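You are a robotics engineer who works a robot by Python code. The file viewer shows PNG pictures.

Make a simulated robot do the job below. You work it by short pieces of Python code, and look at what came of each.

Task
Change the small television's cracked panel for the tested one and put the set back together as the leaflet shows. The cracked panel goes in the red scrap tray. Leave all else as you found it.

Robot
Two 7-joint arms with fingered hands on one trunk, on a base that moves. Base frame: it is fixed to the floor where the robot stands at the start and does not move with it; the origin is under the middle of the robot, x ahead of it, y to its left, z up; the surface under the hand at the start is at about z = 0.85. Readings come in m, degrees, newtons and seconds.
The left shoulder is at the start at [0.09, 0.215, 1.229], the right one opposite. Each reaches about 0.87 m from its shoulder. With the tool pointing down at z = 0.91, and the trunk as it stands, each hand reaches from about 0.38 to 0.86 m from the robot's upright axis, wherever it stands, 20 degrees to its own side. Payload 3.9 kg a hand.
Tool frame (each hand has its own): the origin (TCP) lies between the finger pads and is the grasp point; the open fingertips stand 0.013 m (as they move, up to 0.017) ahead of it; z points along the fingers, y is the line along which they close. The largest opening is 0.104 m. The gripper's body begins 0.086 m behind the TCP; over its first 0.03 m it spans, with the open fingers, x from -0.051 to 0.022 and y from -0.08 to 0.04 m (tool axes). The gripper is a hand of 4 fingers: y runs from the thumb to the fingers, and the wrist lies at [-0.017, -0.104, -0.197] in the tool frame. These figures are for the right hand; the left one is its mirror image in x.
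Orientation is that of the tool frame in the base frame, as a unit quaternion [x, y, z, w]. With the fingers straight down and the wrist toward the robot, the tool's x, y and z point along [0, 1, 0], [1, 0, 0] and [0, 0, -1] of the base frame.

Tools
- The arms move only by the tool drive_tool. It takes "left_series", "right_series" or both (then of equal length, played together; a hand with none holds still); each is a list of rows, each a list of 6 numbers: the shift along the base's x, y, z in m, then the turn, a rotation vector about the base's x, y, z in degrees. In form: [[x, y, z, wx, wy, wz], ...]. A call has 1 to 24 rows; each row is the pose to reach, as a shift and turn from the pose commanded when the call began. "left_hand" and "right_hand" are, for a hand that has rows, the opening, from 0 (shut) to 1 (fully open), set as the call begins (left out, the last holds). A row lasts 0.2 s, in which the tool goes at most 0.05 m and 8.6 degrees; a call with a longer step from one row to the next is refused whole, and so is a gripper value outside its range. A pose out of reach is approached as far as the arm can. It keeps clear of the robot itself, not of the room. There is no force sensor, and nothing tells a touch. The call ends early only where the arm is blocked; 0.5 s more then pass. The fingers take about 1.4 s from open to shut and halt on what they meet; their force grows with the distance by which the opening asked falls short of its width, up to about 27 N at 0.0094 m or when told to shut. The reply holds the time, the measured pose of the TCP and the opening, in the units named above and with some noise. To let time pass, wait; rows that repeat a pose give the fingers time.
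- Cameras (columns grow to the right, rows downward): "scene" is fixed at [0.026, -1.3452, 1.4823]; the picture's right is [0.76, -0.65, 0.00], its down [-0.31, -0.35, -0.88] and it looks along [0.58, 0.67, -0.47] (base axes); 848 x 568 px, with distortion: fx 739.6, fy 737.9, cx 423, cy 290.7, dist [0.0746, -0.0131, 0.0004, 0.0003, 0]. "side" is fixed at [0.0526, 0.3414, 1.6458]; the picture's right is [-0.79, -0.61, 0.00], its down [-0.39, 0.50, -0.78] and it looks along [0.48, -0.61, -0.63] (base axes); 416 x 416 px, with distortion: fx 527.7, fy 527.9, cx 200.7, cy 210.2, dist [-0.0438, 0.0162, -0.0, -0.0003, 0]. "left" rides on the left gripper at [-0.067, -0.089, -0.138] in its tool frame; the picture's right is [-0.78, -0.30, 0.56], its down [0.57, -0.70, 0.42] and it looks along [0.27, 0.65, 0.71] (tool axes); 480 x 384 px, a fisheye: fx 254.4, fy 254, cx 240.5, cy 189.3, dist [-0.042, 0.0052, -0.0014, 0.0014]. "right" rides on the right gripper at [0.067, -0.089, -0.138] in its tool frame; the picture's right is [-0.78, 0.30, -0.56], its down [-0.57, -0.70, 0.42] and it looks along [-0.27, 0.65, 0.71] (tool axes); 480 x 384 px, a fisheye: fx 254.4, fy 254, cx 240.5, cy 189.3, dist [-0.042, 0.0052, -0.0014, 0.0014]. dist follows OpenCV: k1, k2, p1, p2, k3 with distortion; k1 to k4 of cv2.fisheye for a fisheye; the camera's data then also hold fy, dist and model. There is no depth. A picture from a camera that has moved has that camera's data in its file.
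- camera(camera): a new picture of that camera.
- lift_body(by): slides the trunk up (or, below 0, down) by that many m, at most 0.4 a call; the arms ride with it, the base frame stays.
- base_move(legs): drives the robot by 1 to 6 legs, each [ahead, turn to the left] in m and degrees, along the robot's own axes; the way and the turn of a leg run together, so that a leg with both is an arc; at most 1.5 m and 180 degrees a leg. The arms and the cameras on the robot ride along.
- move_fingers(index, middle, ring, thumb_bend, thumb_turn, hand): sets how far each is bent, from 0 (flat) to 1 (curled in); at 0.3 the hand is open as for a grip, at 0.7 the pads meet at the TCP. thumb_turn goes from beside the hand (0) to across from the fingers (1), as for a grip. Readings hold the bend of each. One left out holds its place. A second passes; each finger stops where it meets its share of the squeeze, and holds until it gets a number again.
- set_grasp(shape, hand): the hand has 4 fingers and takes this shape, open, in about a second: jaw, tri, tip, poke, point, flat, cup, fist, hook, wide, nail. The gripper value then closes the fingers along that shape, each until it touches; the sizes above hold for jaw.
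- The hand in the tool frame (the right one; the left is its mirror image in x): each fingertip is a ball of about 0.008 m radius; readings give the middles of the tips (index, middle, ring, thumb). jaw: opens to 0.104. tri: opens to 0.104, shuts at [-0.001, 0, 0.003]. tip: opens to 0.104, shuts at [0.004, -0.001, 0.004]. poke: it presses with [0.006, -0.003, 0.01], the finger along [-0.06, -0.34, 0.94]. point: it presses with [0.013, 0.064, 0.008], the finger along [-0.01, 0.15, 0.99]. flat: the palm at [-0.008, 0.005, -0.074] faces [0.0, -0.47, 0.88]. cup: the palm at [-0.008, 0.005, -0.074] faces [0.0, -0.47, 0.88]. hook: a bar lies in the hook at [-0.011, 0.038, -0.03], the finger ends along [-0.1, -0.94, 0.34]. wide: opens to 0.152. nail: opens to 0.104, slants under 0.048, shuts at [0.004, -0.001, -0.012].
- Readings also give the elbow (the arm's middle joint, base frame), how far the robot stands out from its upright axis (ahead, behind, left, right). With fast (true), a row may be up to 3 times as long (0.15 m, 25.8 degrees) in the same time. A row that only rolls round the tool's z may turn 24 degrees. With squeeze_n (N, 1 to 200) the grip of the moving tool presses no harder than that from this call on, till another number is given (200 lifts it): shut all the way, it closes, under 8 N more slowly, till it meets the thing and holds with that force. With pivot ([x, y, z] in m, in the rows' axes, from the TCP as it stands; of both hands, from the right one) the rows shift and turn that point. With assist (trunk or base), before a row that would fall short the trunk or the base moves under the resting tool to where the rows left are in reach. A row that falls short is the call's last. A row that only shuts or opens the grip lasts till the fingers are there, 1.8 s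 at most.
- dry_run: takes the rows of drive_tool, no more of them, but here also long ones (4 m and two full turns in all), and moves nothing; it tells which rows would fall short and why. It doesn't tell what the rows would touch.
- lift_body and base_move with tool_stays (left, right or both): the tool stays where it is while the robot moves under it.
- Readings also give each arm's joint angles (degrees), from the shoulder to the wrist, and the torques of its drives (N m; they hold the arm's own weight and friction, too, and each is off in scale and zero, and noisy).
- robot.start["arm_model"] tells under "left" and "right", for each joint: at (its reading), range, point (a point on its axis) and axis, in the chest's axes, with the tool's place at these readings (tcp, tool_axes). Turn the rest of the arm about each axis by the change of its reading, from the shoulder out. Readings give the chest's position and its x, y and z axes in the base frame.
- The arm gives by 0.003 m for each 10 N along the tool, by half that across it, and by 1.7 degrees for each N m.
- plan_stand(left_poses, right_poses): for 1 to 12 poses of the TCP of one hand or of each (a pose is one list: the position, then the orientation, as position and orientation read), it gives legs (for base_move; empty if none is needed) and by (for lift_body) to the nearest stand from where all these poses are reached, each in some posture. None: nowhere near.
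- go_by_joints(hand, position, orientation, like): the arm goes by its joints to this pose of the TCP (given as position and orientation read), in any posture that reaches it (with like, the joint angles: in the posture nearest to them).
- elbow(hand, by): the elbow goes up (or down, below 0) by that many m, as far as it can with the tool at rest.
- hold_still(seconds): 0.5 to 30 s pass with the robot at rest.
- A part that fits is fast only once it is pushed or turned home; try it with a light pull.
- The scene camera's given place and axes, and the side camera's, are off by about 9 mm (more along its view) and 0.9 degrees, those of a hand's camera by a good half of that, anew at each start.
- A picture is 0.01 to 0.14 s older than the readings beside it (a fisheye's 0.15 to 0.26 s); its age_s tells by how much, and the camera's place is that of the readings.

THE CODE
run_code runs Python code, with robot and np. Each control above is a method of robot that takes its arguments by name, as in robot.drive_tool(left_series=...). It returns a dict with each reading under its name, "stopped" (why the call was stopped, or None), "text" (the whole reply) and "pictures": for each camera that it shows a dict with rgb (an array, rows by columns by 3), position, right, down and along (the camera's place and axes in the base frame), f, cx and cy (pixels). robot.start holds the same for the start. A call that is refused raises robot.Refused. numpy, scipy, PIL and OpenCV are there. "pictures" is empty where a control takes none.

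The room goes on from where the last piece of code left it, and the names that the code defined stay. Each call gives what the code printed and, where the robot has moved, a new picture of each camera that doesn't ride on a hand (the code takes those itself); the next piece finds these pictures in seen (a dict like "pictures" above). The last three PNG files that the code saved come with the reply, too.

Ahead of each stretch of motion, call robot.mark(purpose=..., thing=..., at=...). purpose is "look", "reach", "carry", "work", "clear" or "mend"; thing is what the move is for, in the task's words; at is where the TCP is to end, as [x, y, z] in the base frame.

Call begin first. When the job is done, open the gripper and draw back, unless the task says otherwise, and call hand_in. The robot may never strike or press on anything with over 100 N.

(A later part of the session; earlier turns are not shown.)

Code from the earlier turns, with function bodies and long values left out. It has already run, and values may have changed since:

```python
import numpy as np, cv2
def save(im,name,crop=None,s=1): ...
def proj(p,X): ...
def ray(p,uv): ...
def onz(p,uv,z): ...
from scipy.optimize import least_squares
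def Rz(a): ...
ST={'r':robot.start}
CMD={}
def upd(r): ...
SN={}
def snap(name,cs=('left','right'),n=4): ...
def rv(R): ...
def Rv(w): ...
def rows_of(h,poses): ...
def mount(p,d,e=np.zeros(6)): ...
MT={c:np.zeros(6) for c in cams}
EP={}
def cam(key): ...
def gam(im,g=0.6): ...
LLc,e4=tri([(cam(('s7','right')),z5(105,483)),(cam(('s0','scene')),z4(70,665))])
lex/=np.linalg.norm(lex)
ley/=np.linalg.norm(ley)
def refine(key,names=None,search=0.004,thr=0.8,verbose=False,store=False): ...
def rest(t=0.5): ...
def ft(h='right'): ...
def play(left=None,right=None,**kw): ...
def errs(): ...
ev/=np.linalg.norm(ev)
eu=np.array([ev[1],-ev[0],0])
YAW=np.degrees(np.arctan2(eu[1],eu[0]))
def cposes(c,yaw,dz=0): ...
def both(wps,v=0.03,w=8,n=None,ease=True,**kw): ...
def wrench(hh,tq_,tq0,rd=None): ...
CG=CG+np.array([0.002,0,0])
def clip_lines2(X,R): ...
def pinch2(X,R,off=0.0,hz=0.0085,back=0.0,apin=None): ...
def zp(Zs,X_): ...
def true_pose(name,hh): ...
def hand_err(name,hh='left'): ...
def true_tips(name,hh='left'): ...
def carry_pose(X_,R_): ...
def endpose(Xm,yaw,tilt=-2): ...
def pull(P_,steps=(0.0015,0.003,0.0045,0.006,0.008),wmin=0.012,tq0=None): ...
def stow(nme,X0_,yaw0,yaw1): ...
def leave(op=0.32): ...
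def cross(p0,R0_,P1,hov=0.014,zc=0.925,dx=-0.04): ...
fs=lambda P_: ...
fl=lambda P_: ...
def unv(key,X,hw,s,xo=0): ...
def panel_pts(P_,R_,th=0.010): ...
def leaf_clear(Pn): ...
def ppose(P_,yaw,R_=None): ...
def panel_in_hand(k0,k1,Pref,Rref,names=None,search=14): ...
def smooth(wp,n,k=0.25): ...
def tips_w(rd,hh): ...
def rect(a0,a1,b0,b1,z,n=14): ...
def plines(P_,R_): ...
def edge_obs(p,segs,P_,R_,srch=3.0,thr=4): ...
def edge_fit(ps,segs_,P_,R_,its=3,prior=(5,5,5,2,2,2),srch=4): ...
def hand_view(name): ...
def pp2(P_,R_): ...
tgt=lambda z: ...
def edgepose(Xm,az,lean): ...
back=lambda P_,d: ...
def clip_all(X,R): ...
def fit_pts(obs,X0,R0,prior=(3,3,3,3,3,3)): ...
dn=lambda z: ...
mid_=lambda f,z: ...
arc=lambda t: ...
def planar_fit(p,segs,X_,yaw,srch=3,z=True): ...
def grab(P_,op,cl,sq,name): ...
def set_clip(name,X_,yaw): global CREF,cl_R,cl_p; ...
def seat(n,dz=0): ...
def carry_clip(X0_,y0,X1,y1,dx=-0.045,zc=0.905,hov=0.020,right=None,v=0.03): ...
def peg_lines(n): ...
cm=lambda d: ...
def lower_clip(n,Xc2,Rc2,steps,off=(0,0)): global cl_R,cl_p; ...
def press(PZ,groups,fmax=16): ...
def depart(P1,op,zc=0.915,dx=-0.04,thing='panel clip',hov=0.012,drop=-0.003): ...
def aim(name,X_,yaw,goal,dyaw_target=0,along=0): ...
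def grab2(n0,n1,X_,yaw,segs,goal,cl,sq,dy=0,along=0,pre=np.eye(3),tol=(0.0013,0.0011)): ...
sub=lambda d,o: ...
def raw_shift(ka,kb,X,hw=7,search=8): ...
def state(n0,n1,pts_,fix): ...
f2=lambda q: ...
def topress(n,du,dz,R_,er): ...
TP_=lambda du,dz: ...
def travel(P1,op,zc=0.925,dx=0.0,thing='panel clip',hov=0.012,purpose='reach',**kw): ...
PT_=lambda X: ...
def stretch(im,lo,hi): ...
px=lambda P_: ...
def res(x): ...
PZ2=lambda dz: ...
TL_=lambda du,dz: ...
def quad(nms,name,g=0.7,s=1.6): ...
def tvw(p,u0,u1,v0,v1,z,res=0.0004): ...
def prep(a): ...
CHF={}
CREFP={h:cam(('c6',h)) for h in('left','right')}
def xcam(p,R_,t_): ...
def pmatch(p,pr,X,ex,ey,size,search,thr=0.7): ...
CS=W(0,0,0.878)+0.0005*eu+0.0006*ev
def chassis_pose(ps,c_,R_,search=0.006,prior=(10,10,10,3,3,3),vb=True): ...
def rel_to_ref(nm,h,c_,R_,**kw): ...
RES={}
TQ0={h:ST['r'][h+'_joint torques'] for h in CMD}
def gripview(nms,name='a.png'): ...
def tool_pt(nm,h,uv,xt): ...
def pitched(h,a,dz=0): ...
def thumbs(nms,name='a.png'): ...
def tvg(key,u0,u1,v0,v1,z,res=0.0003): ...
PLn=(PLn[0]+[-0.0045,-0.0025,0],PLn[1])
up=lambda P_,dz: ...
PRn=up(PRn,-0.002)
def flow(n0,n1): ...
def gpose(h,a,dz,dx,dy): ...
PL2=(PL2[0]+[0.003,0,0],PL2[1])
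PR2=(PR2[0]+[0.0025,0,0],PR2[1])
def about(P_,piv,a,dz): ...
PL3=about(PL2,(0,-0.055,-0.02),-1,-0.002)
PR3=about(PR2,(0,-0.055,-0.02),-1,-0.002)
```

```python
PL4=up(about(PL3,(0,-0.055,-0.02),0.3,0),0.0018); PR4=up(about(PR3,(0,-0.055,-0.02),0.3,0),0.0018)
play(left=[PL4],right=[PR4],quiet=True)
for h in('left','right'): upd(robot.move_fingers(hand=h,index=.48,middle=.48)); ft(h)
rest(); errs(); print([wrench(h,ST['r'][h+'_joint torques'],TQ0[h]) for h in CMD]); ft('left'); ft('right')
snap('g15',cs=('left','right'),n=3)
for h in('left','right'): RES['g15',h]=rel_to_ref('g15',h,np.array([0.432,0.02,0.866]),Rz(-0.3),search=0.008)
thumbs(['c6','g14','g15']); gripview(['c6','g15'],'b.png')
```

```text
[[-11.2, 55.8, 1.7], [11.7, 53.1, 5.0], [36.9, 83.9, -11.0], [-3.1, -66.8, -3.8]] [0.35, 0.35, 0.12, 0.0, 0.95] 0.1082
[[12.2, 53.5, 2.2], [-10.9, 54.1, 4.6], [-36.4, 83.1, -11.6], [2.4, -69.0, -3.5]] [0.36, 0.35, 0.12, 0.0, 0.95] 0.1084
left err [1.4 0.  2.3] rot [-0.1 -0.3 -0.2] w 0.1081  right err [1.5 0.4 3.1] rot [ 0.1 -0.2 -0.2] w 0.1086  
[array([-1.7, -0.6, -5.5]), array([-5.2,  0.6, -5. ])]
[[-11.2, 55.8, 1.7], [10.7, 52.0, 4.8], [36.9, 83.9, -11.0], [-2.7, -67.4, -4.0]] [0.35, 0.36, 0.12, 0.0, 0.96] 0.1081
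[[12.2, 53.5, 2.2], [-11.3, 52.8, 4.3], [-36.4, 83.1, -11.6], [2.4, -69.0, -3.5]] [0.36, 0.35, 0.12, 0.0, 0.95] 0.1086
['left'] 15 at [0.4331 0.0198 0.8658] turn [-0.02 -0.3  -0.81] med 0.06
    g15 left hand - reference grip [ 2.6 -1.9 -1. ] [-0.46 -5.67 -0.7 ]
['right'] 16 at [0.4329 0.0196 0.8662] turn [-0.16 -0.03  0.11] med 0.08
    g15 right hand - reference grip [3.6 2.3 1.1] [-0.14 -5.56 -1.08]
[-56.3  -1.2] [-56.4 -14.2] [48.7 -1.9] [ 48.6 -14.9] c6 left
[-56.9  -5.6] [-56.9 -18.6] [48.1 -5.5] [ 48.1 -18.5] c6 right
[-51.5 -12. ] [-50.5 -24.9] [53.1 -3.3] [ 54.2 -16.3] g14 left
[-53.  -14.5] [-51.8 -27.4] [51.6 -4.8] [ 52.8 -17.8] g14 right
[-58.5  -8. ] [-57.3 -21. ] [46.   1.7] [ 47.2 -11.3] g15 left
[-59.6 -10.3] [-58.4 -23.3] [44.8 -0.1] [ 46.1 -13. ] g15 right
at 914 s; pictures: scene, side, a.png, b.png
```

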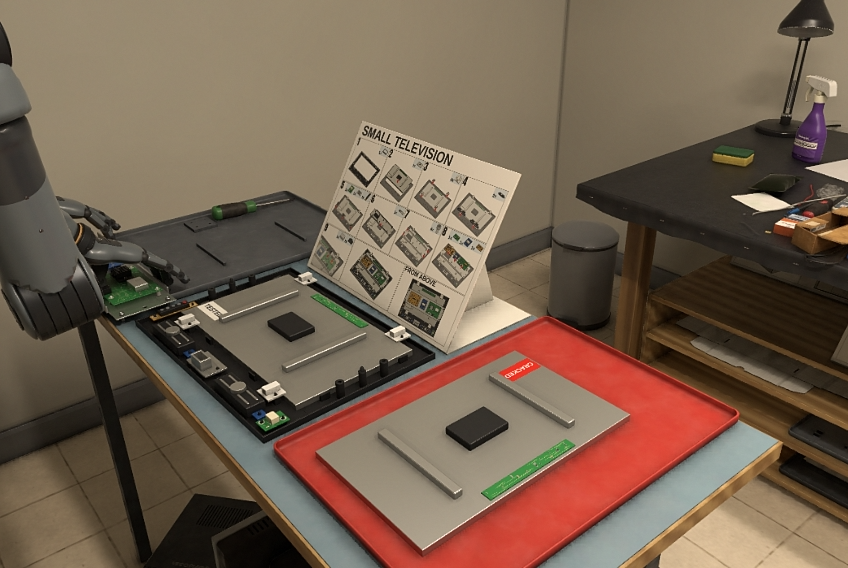

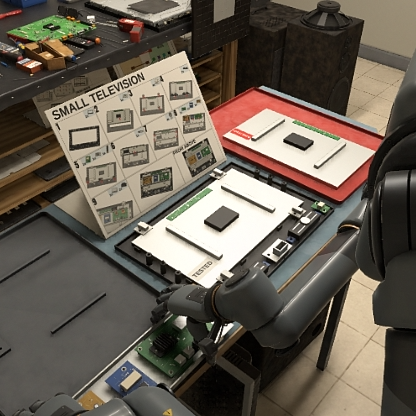

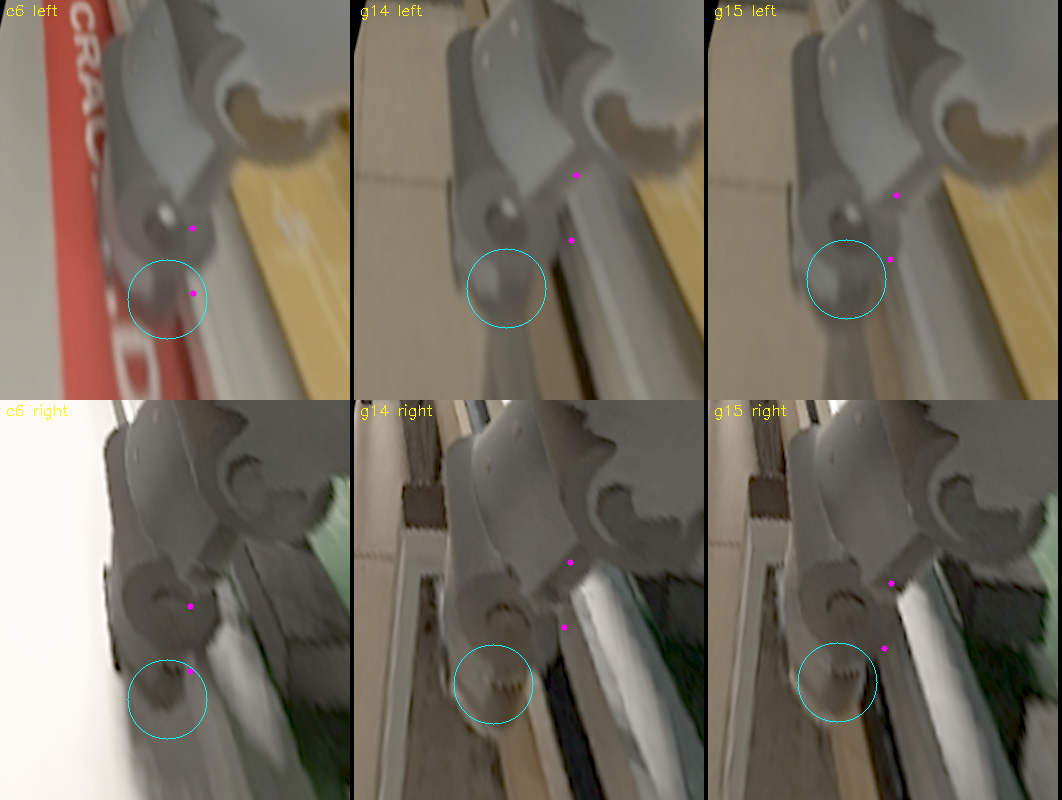

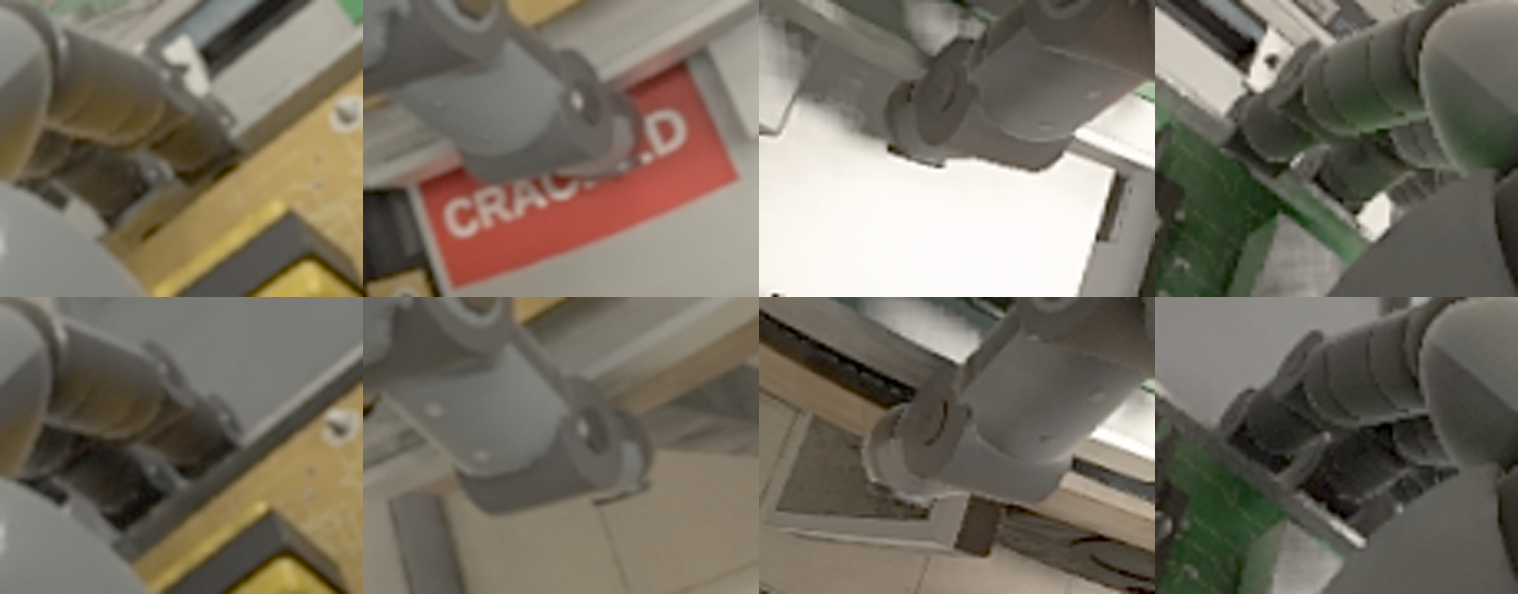

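```python
robot.mark(purpose='carry',thing='chassis',at=[float(v) for v in cposes(CG,YAW,0.003)[0][0]])
play(left=[up(PL4,z) for z in(0.002,0.004,0.006,0.008,0.0105)],right=[up(PR4,z) for z in(0.002,0.004,0.006,0.008,0.0105)],quiet=True); rest(); errs(); print([wrench(h,ST['r'][h+'_joint torques'],TQ0[h]) for h in CMD]); ft('left'); ft('right')
snap('g16',cs=('left','right'),n=3)
rest(1.5); errs(); ft('left'); ft('right')
snap('g17',cs=('left','right'),n=3)
for h in('left','right'): RES['g16',h]=rel_to_ref('g16',h,np.array([0.432,0.02,0.871]),Rz(-0.3))
for h in('left','right'): RES['g17',h]=rel_to_ref('g17',h,*RES['g16',h][2:])
flow('g15','g16'); flow('g16','g17')
thumbs(['g15','g16','g17']); gripview(['g15','g17'],'b.png')
```

```text
left err [ 0.3 -0.3 -1.3] rot [-0.  -0.2  0. ] w 0.1076  right err [ 0.   0.6 -2.1] rot [-0.   0.3  0.1] w 0.1069  
[array([-1.8, -0.9,  3.5]), array([-1.2, -0.3,  3. ])]
[[-12.4, 54.3, 3.1], [11.1, 51.2, 4.7], [36.9, 83.9, -11.0], [-2.7, -67.4, -4.0]] [0.36, 0.36, 0.12, 0.0, 0.96] 0.1076
[[12.2, 51.7, 1.8], [-10.2, 52.5, 3.9], [-36.4, 83.1, -11.6], [4.4, -69.6, -3.5]] [0.37, 0.36, 0.12, 0.0, 0.95] 0.1069
left err [ 0.3 -0.4 -1.4] rot [-0.  -0.2  0. ] w 0.1076  right err [ 0.   0.6 -2.2] rot [-0.   0.3  0.1] w 0.1069  
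[[-12.4, 54.3, 3.1], [11.1, 51.2, 4.7], [36.9, 83.9, -11.0], [-2.7, -67.4, -4.0]] [0.36, 0.36, 0.12, 0.0, 0.96] 0.1076
[[12.2, 51.7, 1.8], [-10.2, 52.5, 3.9], [-36.4, 83.1, -11.6], [4.4, -69.6, -3.5]] [0.37, 0.36, 0.12, 0.0, 0.95] 0.1069
['left'] 18 at [0.4307 0.0213 0.8727] turn [ 0.47 -0.84 -0.83] med 0.14
    g16 left hand - reference grip [ 4.4 -3.9 -2.2] [-0.87 -5.07 -0.58]
['right'] 19 at [0.4313 0.0214 0.8717] turn [ 0.31 -0.71  0.1 ] med 0.14
    g16 right hand - reference grip [3.5 0.7 1.8] [-0.76 -4.41 -0.8 ]
['left'] 18 at [0.4312 0.0221 0.8724] turn [ 0.45 -0.97 -0.72] med 0.16
    g17 left hand - reference grip [ 4.4 -3.9 -2.3] [-0.82 -4.97 -0.55]
['right'] 18 at [0.4307 0.0213 0.8716] turn [ 0.27 -0.63 -0.  ] med 0.11
    g17 right hand - reference grip [3.6 0.7 1.8] [-0.76 -4.36 -0.78]
left flow px median [1.37 3.49] max 5.15 dt 2.5
right flow px median [-1.42  2.32] max 4.73 dt 2.5
left flow px median [0.09 0.07] max 22.53 dt 1.5
right flow px median [0.   0.03] max 0.07 dt 1.5
[-58.5  -8. ] [-57.3 -21. ] [46.   1.7] [ 47.2 -11.3] g15 left
[-59.6 -10.3] [-58.4 -23.3] [44.8 -0.1] [ 46.1 -13. ] g15 right
[-60.4  -8.8] [-59.3 -21.8] [44.2 -0.2] [ 45.3 -13.1] g16 left
[-59.9  -8.4] [-58.8 -21.4] [44.8 -0.2] [ 45.8 -13.2] g16 right
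[-60.4  -8.8] [-59.3 -21.7] [44.3 -0.3] [ 45.3 -13.3] g17 left
[-60.   -8.4] [-59.  -21.4] [44.7 -0.3] [ 45.7 -13.3] g17 right
at 917 s; pictures: scene, side, a.png, b.png
```

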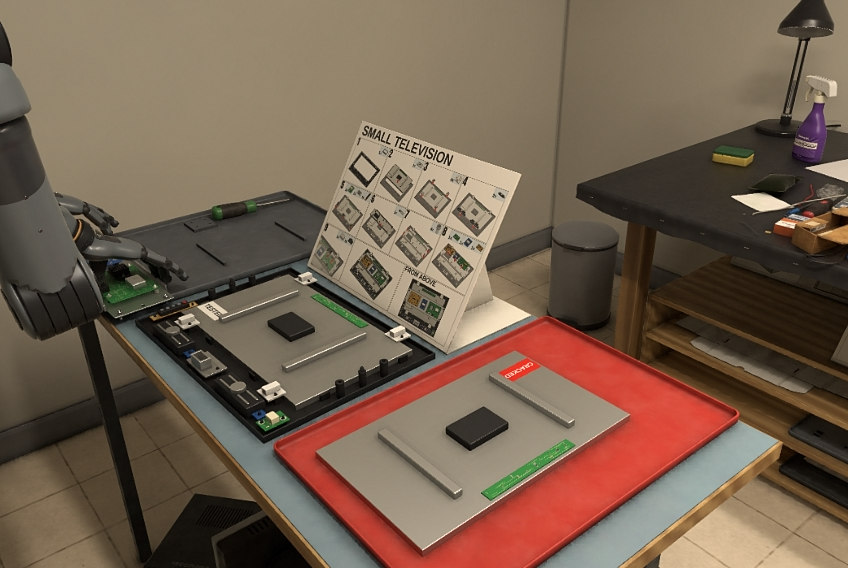

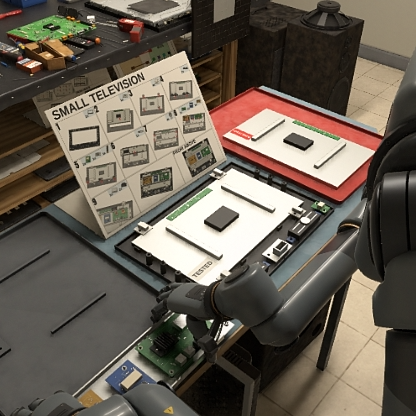

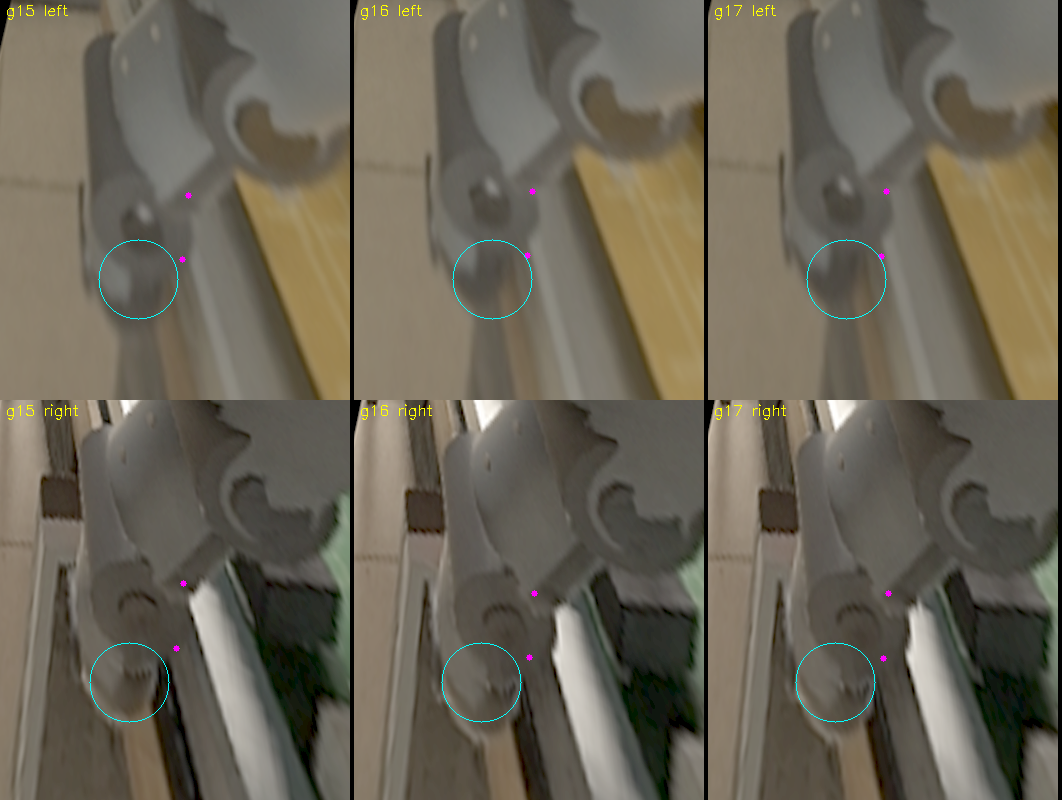

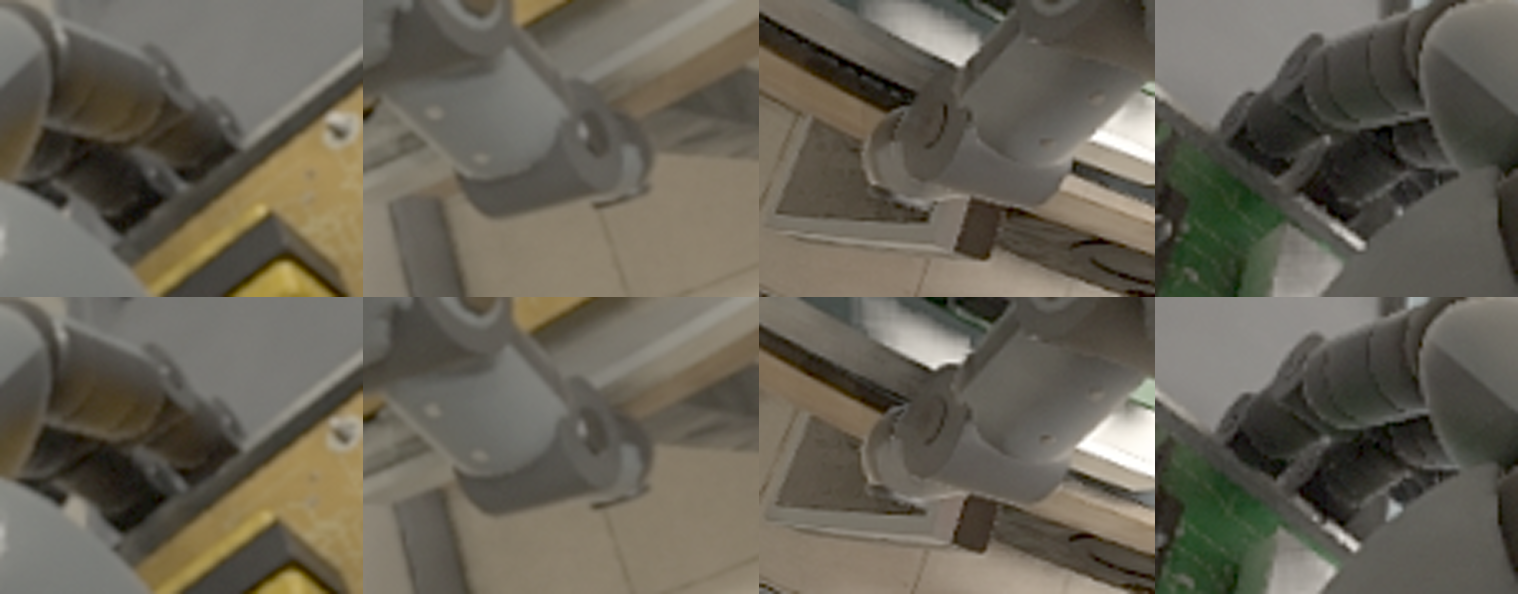

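```python
CH0=(np.array([0.431,0.0215,0.872]),Rv([0.35,-0.75,-0.3]))
def set_chassis(c_,R_):
    global CHREL
    CHREL={h:(R_.T@(CMD[h][0]-c_),R_.T@CMD[h][1]) for h in CMD}
def hands_for(c_,R_): return tuple((c_+R_@CHREL[h][0],R_@CHREL[h][1]) for h in('left','right'))
set_chassis(*CH0)
CT=np.array([0.5692,-0.4107,0.878])
xy=lambda f:CH0[0][:2]*(1-f)+CT[:2]*f
wp=[((*xy(f),z),g) for f,z,g in((0,0.872,0),(0.005,0.888,0.1),(0.07,0.903,0.4),(0.3,0.907,0.8),(0.7,0.907,1),(0.95,0.903,1),(1,0.896,1))]
Pth=[hands_for(np.array(p_),Rv(rv(CH0[1])*(1-g))) for p_,g in smooth(wp,24,0.28)]
SL_=[a_ for a_,b_ in Pth]; SR_=[b_ for a_,b_ in Pth]
rr=robot.dry_run(left_series=rows_of('left',SL_),right_series=rows_of('right',SR_)); print(rr['text'][:300])
print(np.round([s_[0] for s_ in SL_],3)[[0,2,4,6,8,12,16,20,22,23]], max(np.linalg.norm(a_[0]-b_[0]) for a_,b_ in zip(SL_,SL_[1:])))
if rr['text'].startswith('every'):
    robot.mark(purpose='carry',thing='chassis',at=[float(v) for v in hands_for(CT,np.eye(3))[0][0]])
    play(left=SL_,right=SR_); rest(); errs(); ft('left'); ft('right')
    snap('g18',cs=('left','right','scene','side'),n=6)
    for h in('left','right'):
        refine(('g18',h),verbose=True); RES['g18',h]=rel_to_ref('g18',h,CT+[0,0,0.018],np.eye(3))
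    flow('g17','g18')
    quad(['c8','g18'],'a.png')
    save(gam(SN['g18','scene']['rgb'],0.6),'b.png',crop=(290,300,440,420),s=8)
```

```text
every row is in reach
left fingertips at the last pose, as now bent (base frame): [[0.634, -0.298, 0.895], [0.632, -0.275, 0.893], [0.665, -0.25, 0.911], [0.513, -0.283, 0.892]]
right fingertips at the last pose, as now bent (base frame): [[0.626, -0.531, 0.896], [0.625, -0.554, 0.894], [0.654, -0.5
[[ 0.444  0.148  0.872]
 [ 0.444  0.146  0.888]
 [ 0.455  0.113  0.902]
 [ 0.47   0.065  0.905]
 [ 0.486  0.015  0.905]
 [ 0.518 -0.085  0.905]
 [ 0.55  -0.185  0.905]
 [ 0.576 -0.268  0.9  ]
 [ 0.581 -0.283  0.895]
 [ 0.581 -0.284  0.894]] 0.02670092407854714
left [ 0.5807 -0.2841  0.8943] w 0.1072 q [21.7, 4.7, -65.1, 82.2, -15.6, -63.7, 64.2]  err mm [-0.6 -0.2  0.1] deg [-0.02 -0.3   0.09]
right [ 0.5737 -0.5413  0.8929] w 0.1067 q [-19.8, 69.2, -31.7, 113.7, -8.1, -39.2, 86.0]  err mm [-0.5  0.2 -1.3] deg [ 0.07 -0.23 -0.07]
t 923.1 stand [ 0.079  -0.2607 12.2684  1.361 ]
left err [-0.6 -0.2 -0.1] rot [-0.  -0.3  0.1] w 0.1072  right err [-0.5  0.2 -1.3] rot [ 0.1 -0.1  0.1] w 0.1067  
[[-11.3, 52.4, 3.0], [11.1, 51.2, 4.7], [36.9, 83.9, -11.0], [-2.7, -67.4, -4.0]] [0.36, 0.36, 0.12, 0.0, 0.96] 0.1072
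[[12.2, 51.7, 1.8], [-11.1, 51.6, 4.0], [-36.4, 83.1, -11.6], [4.4, -69.6, -3.5]] [0.37, 0.36, 0.12, 0.0, 0.95] 0.1067
('g18', 'left') 2 [ 0.4 -0.1 -0.7] [ 0.02  0.15 -0.05] med 0.09
['left'] 18 at [ 0.5687 -0.4104  0.8962] turn [-0.05 -0.25 -0.31] med 0.18
    g18 left hand - reference grip [ 4.  -3.1 -1.4] [-0.69 -4.81 -0.43]
('g18', 'right') 7 [ 0.1 -0.7 -0.1] [-0.03  0.03  0.01] med 0.13
['right'] 19 at [ 0.5673 -0.4117  0.8972] turn [-0.24 -0.16  0.14] med 0.14
    g18 right hand - reference grip [5.4 1.2 0.5] [-0.44 -4.37 -0.61]
left flow px median [-0.12 -0.02] max 58.18 dt 6.1
right flow px median [0.18 1.11] max 269.88 dt 6.1
at 924 s; pictures: scene, side, a.png, b.png
```

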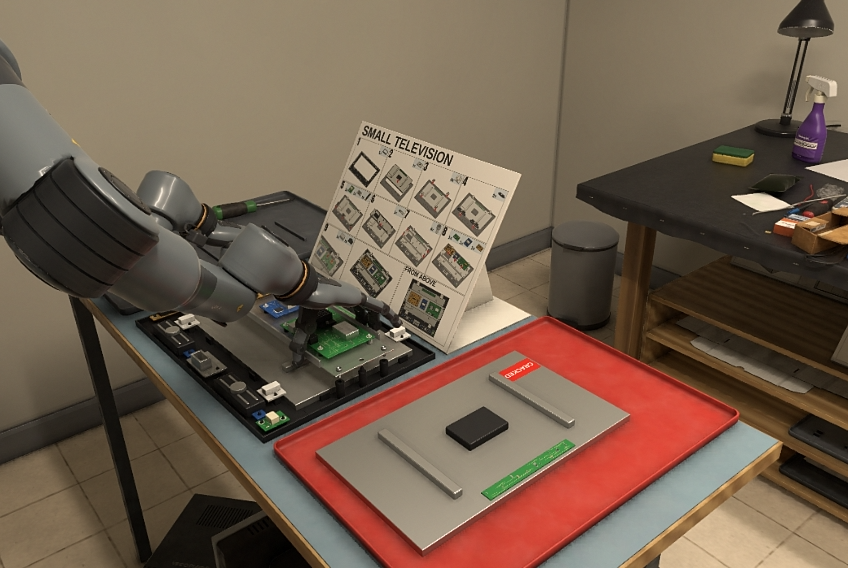

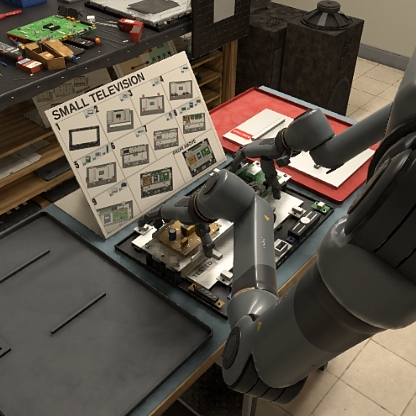

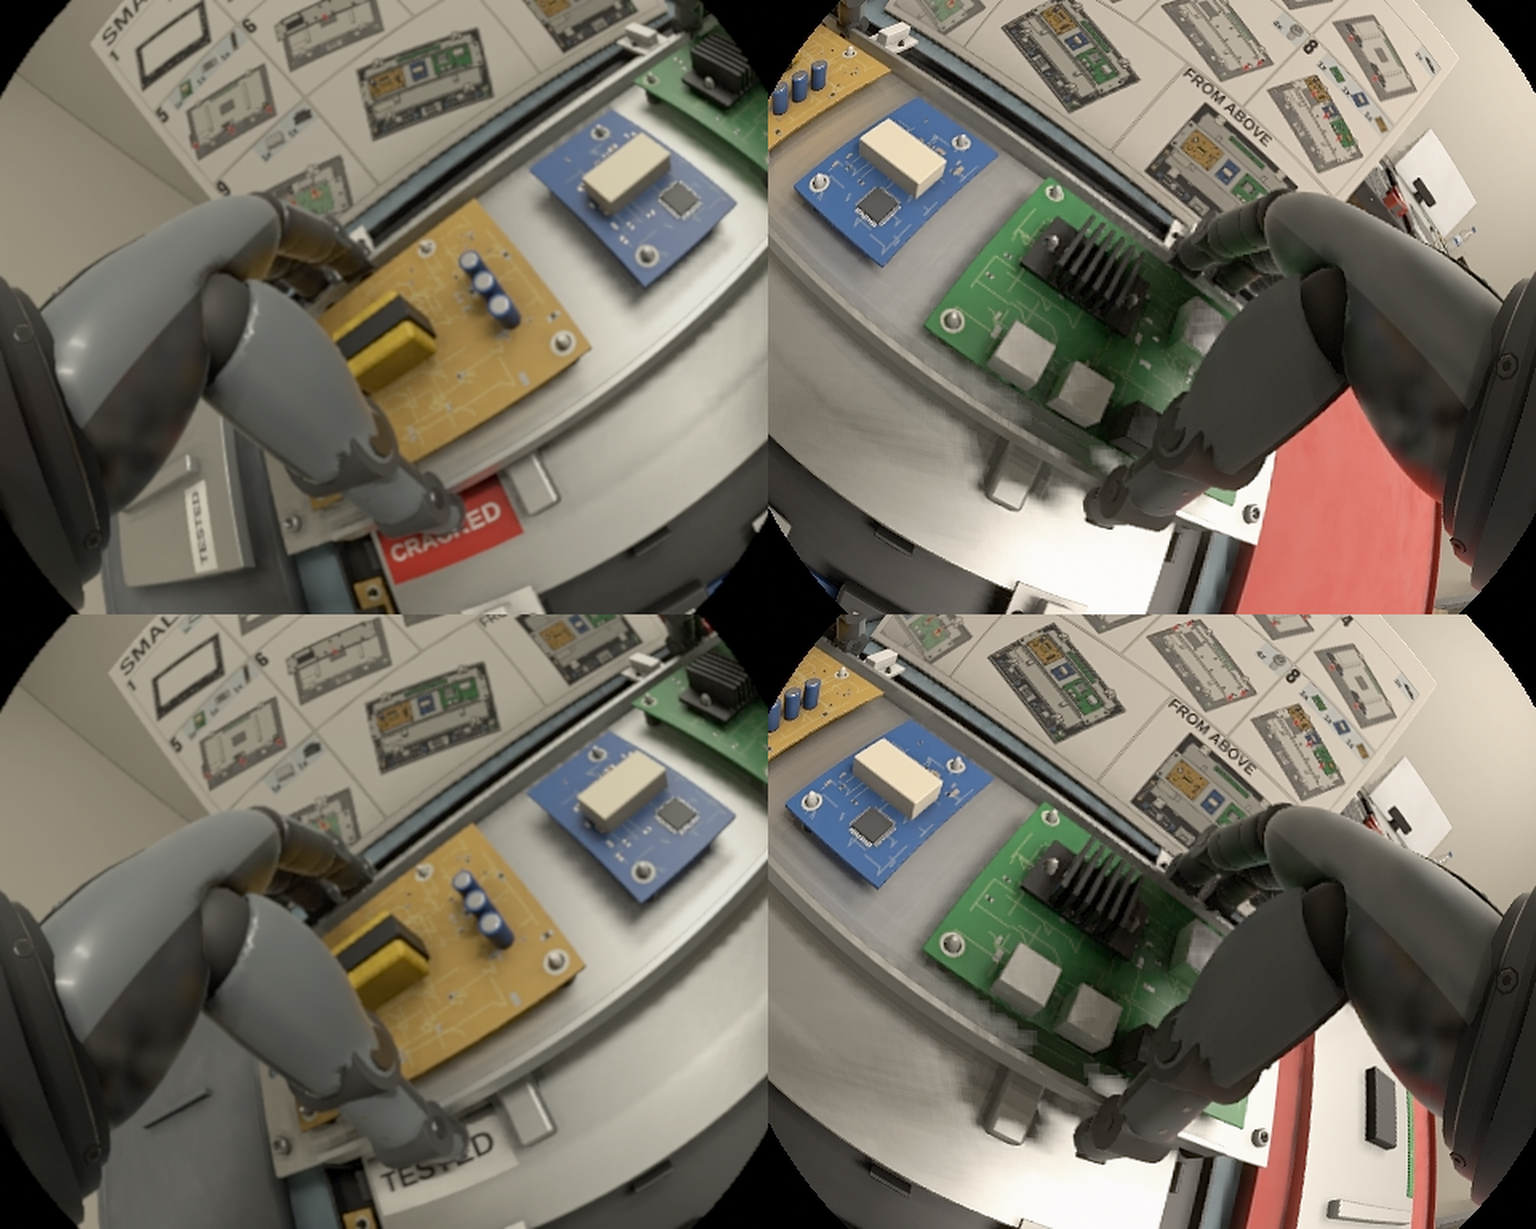

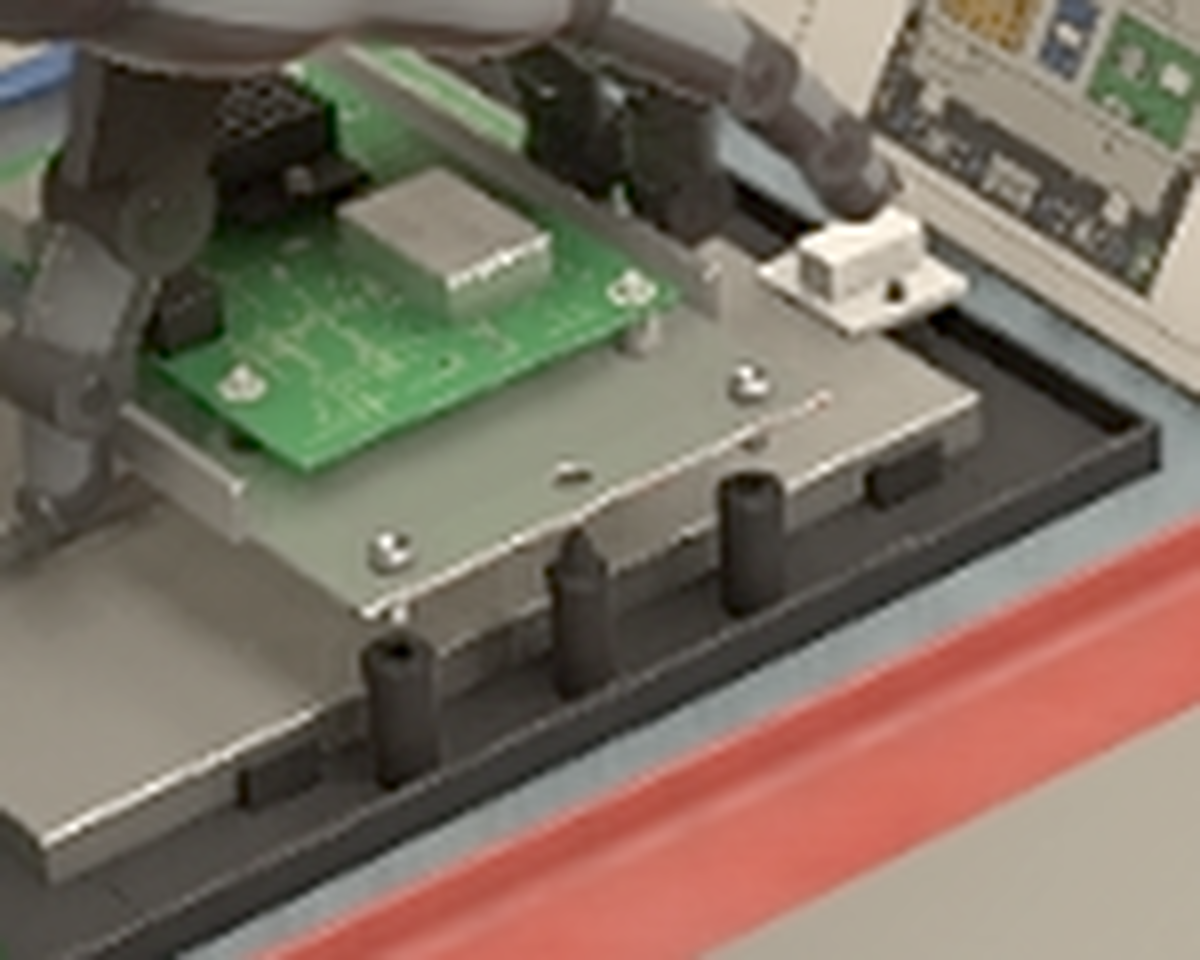

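```python
nl=np.cross(ley,lex); nl/=np.linalg.norm(nl)
def on_plane(p,uv,X0,n):
    v=ray(p,uv); t=((X0-p['position'])@n)/(v@n); return p['position']+v*t[:,None]
def static_feats(key):
    p=cam(key); g=cv2.cvtColor(p['rgb'],cv2.COLOR_RGB2GRAY); h=key[1]
    m=np.zeros_like(g); 
    poly=[(75,10),(350,8),(395,8),(215,120),(175,108),(140,115)] if h=='left' else [(85,8),(425,8),(415,45),(355,110),(310,108),(275,122)]
    cv2.fillPoly(m,[np.array(poly)],255); uv=cv2.goodFeaturesToTrack(g,45,0.02,14,mask=m)[:,0]
    F_=[(X,lex,ley,0.022) for X in on_plane(p,uv,LLc,nl)]
    return F_
NEAR={'left':[((415,342),0.866,0.014),((400,350),0.866,0.014),((218,373),0.861,0.014),((207,364),0.861,0.012),((208,352),0.864,0.014),((189,352),0.862,0.016)],
      'right':[((68,335),0.866,0.014),((88,346),0.866,0.014),((272,340),0.866,0.014),((272,355),0.864,0.014),((297,365),0.862,0.016),((165,372),0.866,0.012)]}
ims=[]
for h in('left','right'):
    im=cv2.resize(gam(SN['c6',h]['rgb'],0.55)[290:384],None,fx=3,fy=3,interpolation=cv2.INTER_CUBIC).copy()
    for x_ in range(0,480,20): cv2.putText(im,str(x_),(x_*3-8,10),0,0.35,(255,255,0),1); [cv2.drawMarker(im,(x_*3+1,(y_-290)*3+1),(0,255,255),cv2.MARKER_CROSS,4,1) for y_ in range(300,384,20)]
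    ims+=[im,cv2.resize(gam(SN['g18',h]['rgb'],0.55)[290:384],None,fx=3,fy=3,interpolation=cv2.INTER_CUBIC)]
save(np.concatenate(ims,0),'a.png')
```

```text
at 924 s; pictures: a.png
```

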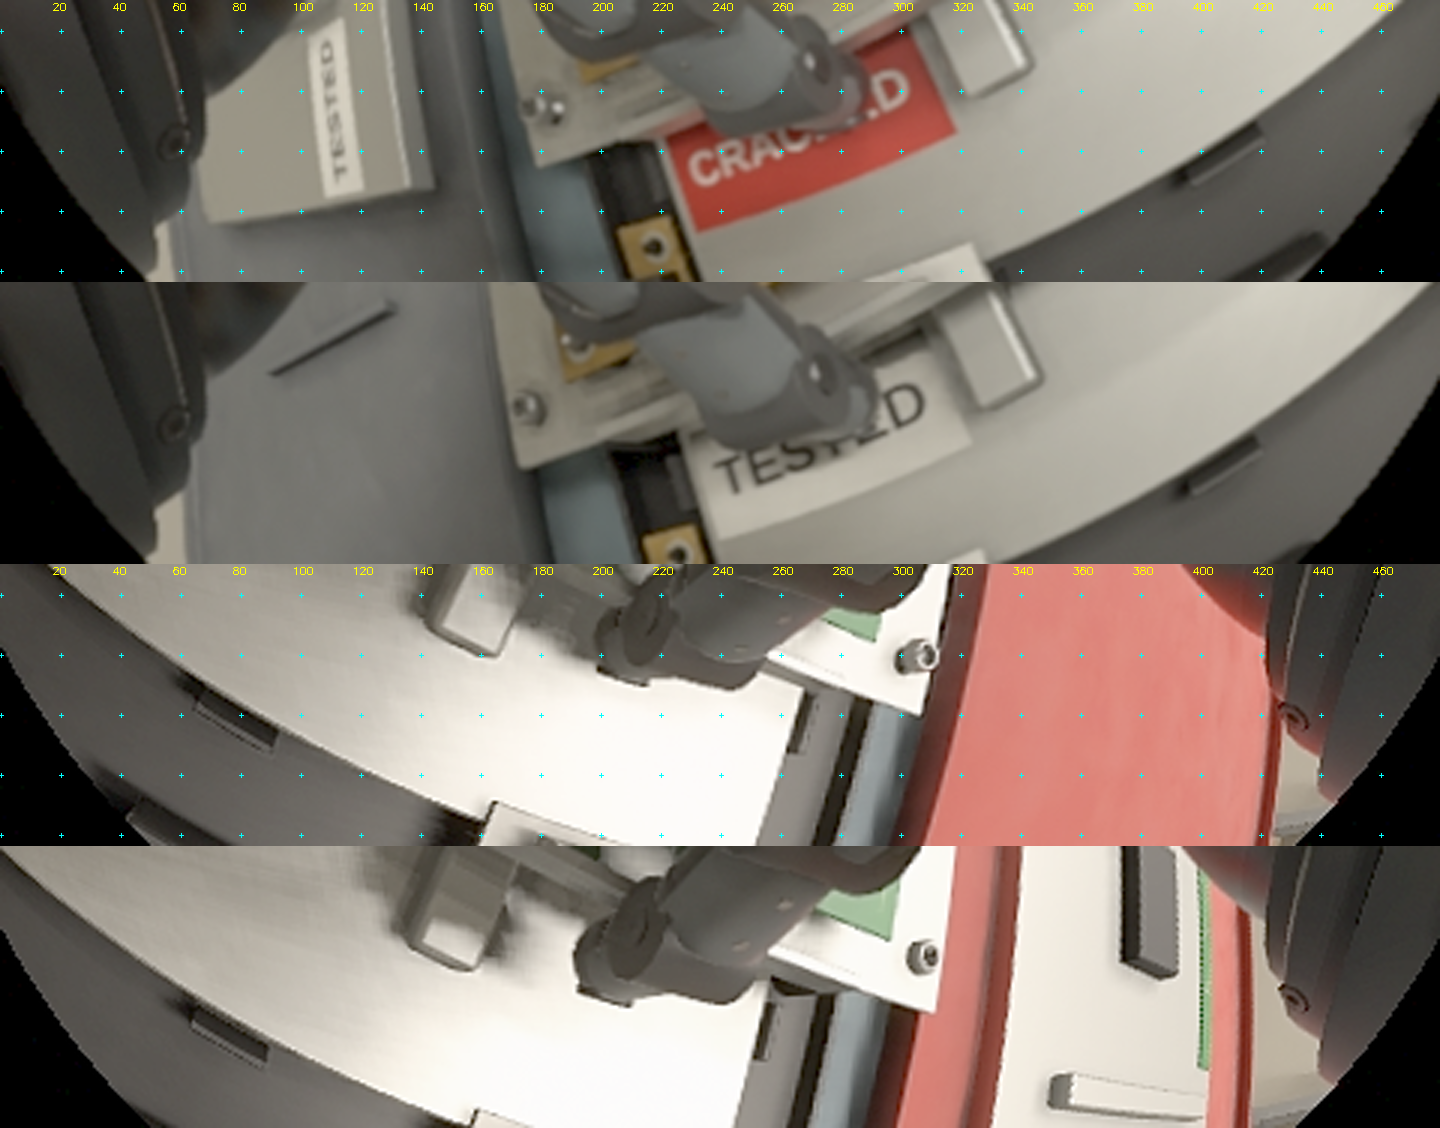

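```python
NEAR={'left':[((397,349),0.864,0.012),((418,336),0.864,0.012),((218,371),0.8605,0.012),((207,367),0.8605,0.010)],
      'right':[((66,335),0.864,0.012),((90,347),0.864,0.012),((265,351),0.864,0.010),((269,335),0.864,0.008)]}
STF={}
for h in('left','right'):
    pr=CREFP[h]; STF[h]=static_feats(('c6',h))+[(onz(pr,uv,z)[0],-ev,-eu,s_) for uv,z,s_ in NEAR[h]]
    CHF[h]=CHF[h][:19 if h=='right' else 18]+[onz(pr,(180,344) if h=='left' else (306,339),0.8795)[0]]
def static_refine(key,vb=True):
    h=key[1]; EP.setdefault(key,np.zeros(6))
    for it in range(2):
        p=cam(key); ob=[(i,X,pmatch(p,CREFP[h],X,ex,ey,s_,0.005 if it==0 else 0.002,0.75)) for i,(X,ex,ey,s_) in enumerate(STF[h])]; ob=[o for o in ob if o[2] is not None]
        Xs=np.array([o[1] for o in ob]); uv=np.array([o[2] for o in ob]); w=np.array([1.5 if o[0]>=len(STF[h])-4 else 1 for o in ob])[:,None]
        f=lambda e:np.r_[((proj(mount(SN[key],MT[h],e),Xs)-uv)/0.15*w).ravel(),e[:3]/0.004,np.degrees(e[3:])/0.6]
        s=least_squares(f,EP[key],loss='cauchy',x_scale=1e-3); EP[key]=s.x
    if vb: print(key,len(ob),'near',sum(o[0]>=len(STF[h])-4 for o in ob),np.round(s.x[:3]*1000,1),np.round(np.degrees(s.x[3:]),2),'med',np.round(np.median(np.linalg.norm(s.fun[:-6].reshape(-1,2),axis=1))*0.15,2))
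def ch_off(nm,dz,R_=np.eye(3)):
    out={}
    for h in('left','right'):
        static_refine((nm,h)); cc,RR=chassis_pose({h:cam((nm,h))},CS+[0,0,dz],R_,vb=False); RES[nm,h]=(None,None,cc,RR); sg=1 if h=='left' else -1
        e=lambda u,v:np.round((cc+RR@(u*eu+v*ev)-CS-u*eu-v*ev)@np.c_[eu,ev,[0,0,1]]*1e3,1)
        out[h]=e(0,sg*0.1966); print('   ',nm,h,'own end',out[h],'mid',e(0,0),'turn',np.round(rv(RR),2))
    return out
for nm,dz in(('c2',0),('c5',0),('c8',0.018),('g18',0.018)): ch_off(nm,dz)
```

```text
('c2', 'left') 47 near 4 [ 1.5 -0.9 -0.6] [0.18 0.16 0.21] med 0.06
    c2 left own end [ 1.5 -0.4  0.7] mid [ 0.8 -0.4  0.7] turn [ 0.02  0.16 -0.22]
('c2', 'right') 46 near 4 [ 1.1  0.5 -1.7] [ 0.05 -0.24 -0.29] med 0.05
    c2 right own end [ 0.1 -0.4  0.2] mid [ 0.9 -0.4  0.1] turn [-0.03 -0.04 -0.24]
('c5', 'left') 47 near 4 [ 2.  -1.5  0.1] [0.21 0.12 0.35] med 0.07
    c5 left own end [ 0.8 -0.1  0.8] mid [ 1.2 -0.1  0.6] turn [0.07 0.22 0.12]
('c5', 'right') 49 near 4 [ 1.3  0.6 -2.4] [ 0.05 -0.23 -0.23] med 0.08
    c5 right own end [ 1.7 -0.1 -0.1] mid [ 1.2 -0.1  0.1] turn [0.05 0.02 0.16]
('c8', 'left') 47 near 4 [ 0.8 -0.2 -0.1] [0.15 0.02 0.2 ] med 0.05
    c8 left own end [ 0.3 -0.3 17.8] mid [-0.2 -0.2 17.3] turn [ 0.14 -0.33 -0.14]
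('c8', 'right') 46 near 4 [ 2.6  0.4 -2.7] [-0.   -0.28 -0.25] med 0.05
    c8 right own end [-0.7 -0.3 16.6] mid [-0.3 -0.3 17. ] turn [ 0.12 -0.5  -0.13]
('g18', 'left') 44 near 3 [ 1.4 -1.3 -1.6] [0.14 0.04 0.21] med 0.05
    g18 left own end [ 0.8 -0.4 17.2] mid [ 0.4 -0.4 17.6] turn [-0.12 -0.53 -0.12]
('g18', 'right') 45 near 4 [ 2.1  0.3 -2. ] [ 0.   -0.23 -0.28] med 0.05
    g18 right own end [-0.2 -0.6 18.6] mid [ 0.3 -0.6 17.9] turn [-0.22 -0.41 -0.13]
at 924 s; pictures: none, as the robot has not moved
```

```python
def lk(a_,b_,pts,w=15):
    g=lambda im:cv2.cvtColor(im,cv2.COLOR_RGB2GRAY); P_=np.array(pts,np.float32)[:,None]
    u1,st,_=cv2.calcOpticalFlowPyrLK(g(a_),g(b_),P_,None,winSize=(w,w),maxLevel=0,criteria=(3,80,0.0005)); return (u1-P_)[:,0]
snap('g18',cs=('scene','side'),n=16)
TVP=[(270,420),(262,416),(238,386),(203,362),(190,354),(262,436),(432,355)]; FXP=[(385,165),(420,300),(545,320),(735,412)]
for nm in('c2','c5','c6','c8'):
    if (nm,'scene') in SN:
        d=lk(SN[nm,'scene']['rgb'],SN['g18','scene']['rgb'],TVP+FXP); print(nm,'TV',np.round(d[:7],2).tolist(),'fixed',np.round(np.median(d[7:],0),2))
def zs(nm,crop,s,c='scene'): return cv2.resize(gam(SN[nm,c]['rgb'],0.6)[crop[1]:crop[3],crop[0]:crop[2]],None,fx=s,fy=s,interpolation=cv2.INTER_CUBIC)
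save(np.concatenate([zs(nm,(325,338,400,402),9) for nm in('c5','g18')],1),'a.png')
save(zs('g18',(125,225,205,305),11,'side'),'b.png')
```

```text
c2 TV [[0.12999999523162842, 0.009999999776482582], [0.09000000357627869, 0.029999999329447746], [-0.17000000178813934, 0.12999999523162842], [-0.3100000023841858, 0.23000000417232513], [-0.3400000035762787, 0.23999999463558197], [0.2199999988079071, -0.05000000074505806], [-0.3100000023841858, -0.25999999046325684]] fixed [-0. -0.]
c5 TV [[-0.46000000834465027, 0.18000000715255737], [-0.4699999988079071, 0.17000000178813934], [-0.5299999713897705, 0.1599999964237213], [-0.5600000023841858, 0.1899999976158142], [-0.6399999856948853, 0.2199999988079071], [-0.3700000047683716, 0.14000000059604645], [-0.5099999904632568, -0.14000000059604645]] fixed [-0. -0.]
c6 TV [[-0.27000001072883606, -0.10999999940395355], [-0.27000001072883606, -0.12999999523162842], [-0.2800000011920929, -0.07000000029802322], [-0.25999999046325684, -0.15000000596046448], [-0.2800000011920929, -0.09000000357627869], [-0.2800000011920929, -0.17000000178813934], [-0.10999999940395355, -0.019999999552965164]] fixed [-0. -0.]
c8 TV [[-0.25999999046325684, -0.10999999940395355], [-0.27000001072883606, -0.12999999523162842], [-0.2800000011920929, -0.07999999821186066], [-0.27000001072883606, -0.15000000596046448], [-0.28999999165534973, -0.12999999523162842], [-0.2800000011920929, -0.18000000715255737], [-0.10000000149011612, -0.019999999552965164]] fixed [-0. -0.]
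at 924 s; pictures: a.png, b.png
```

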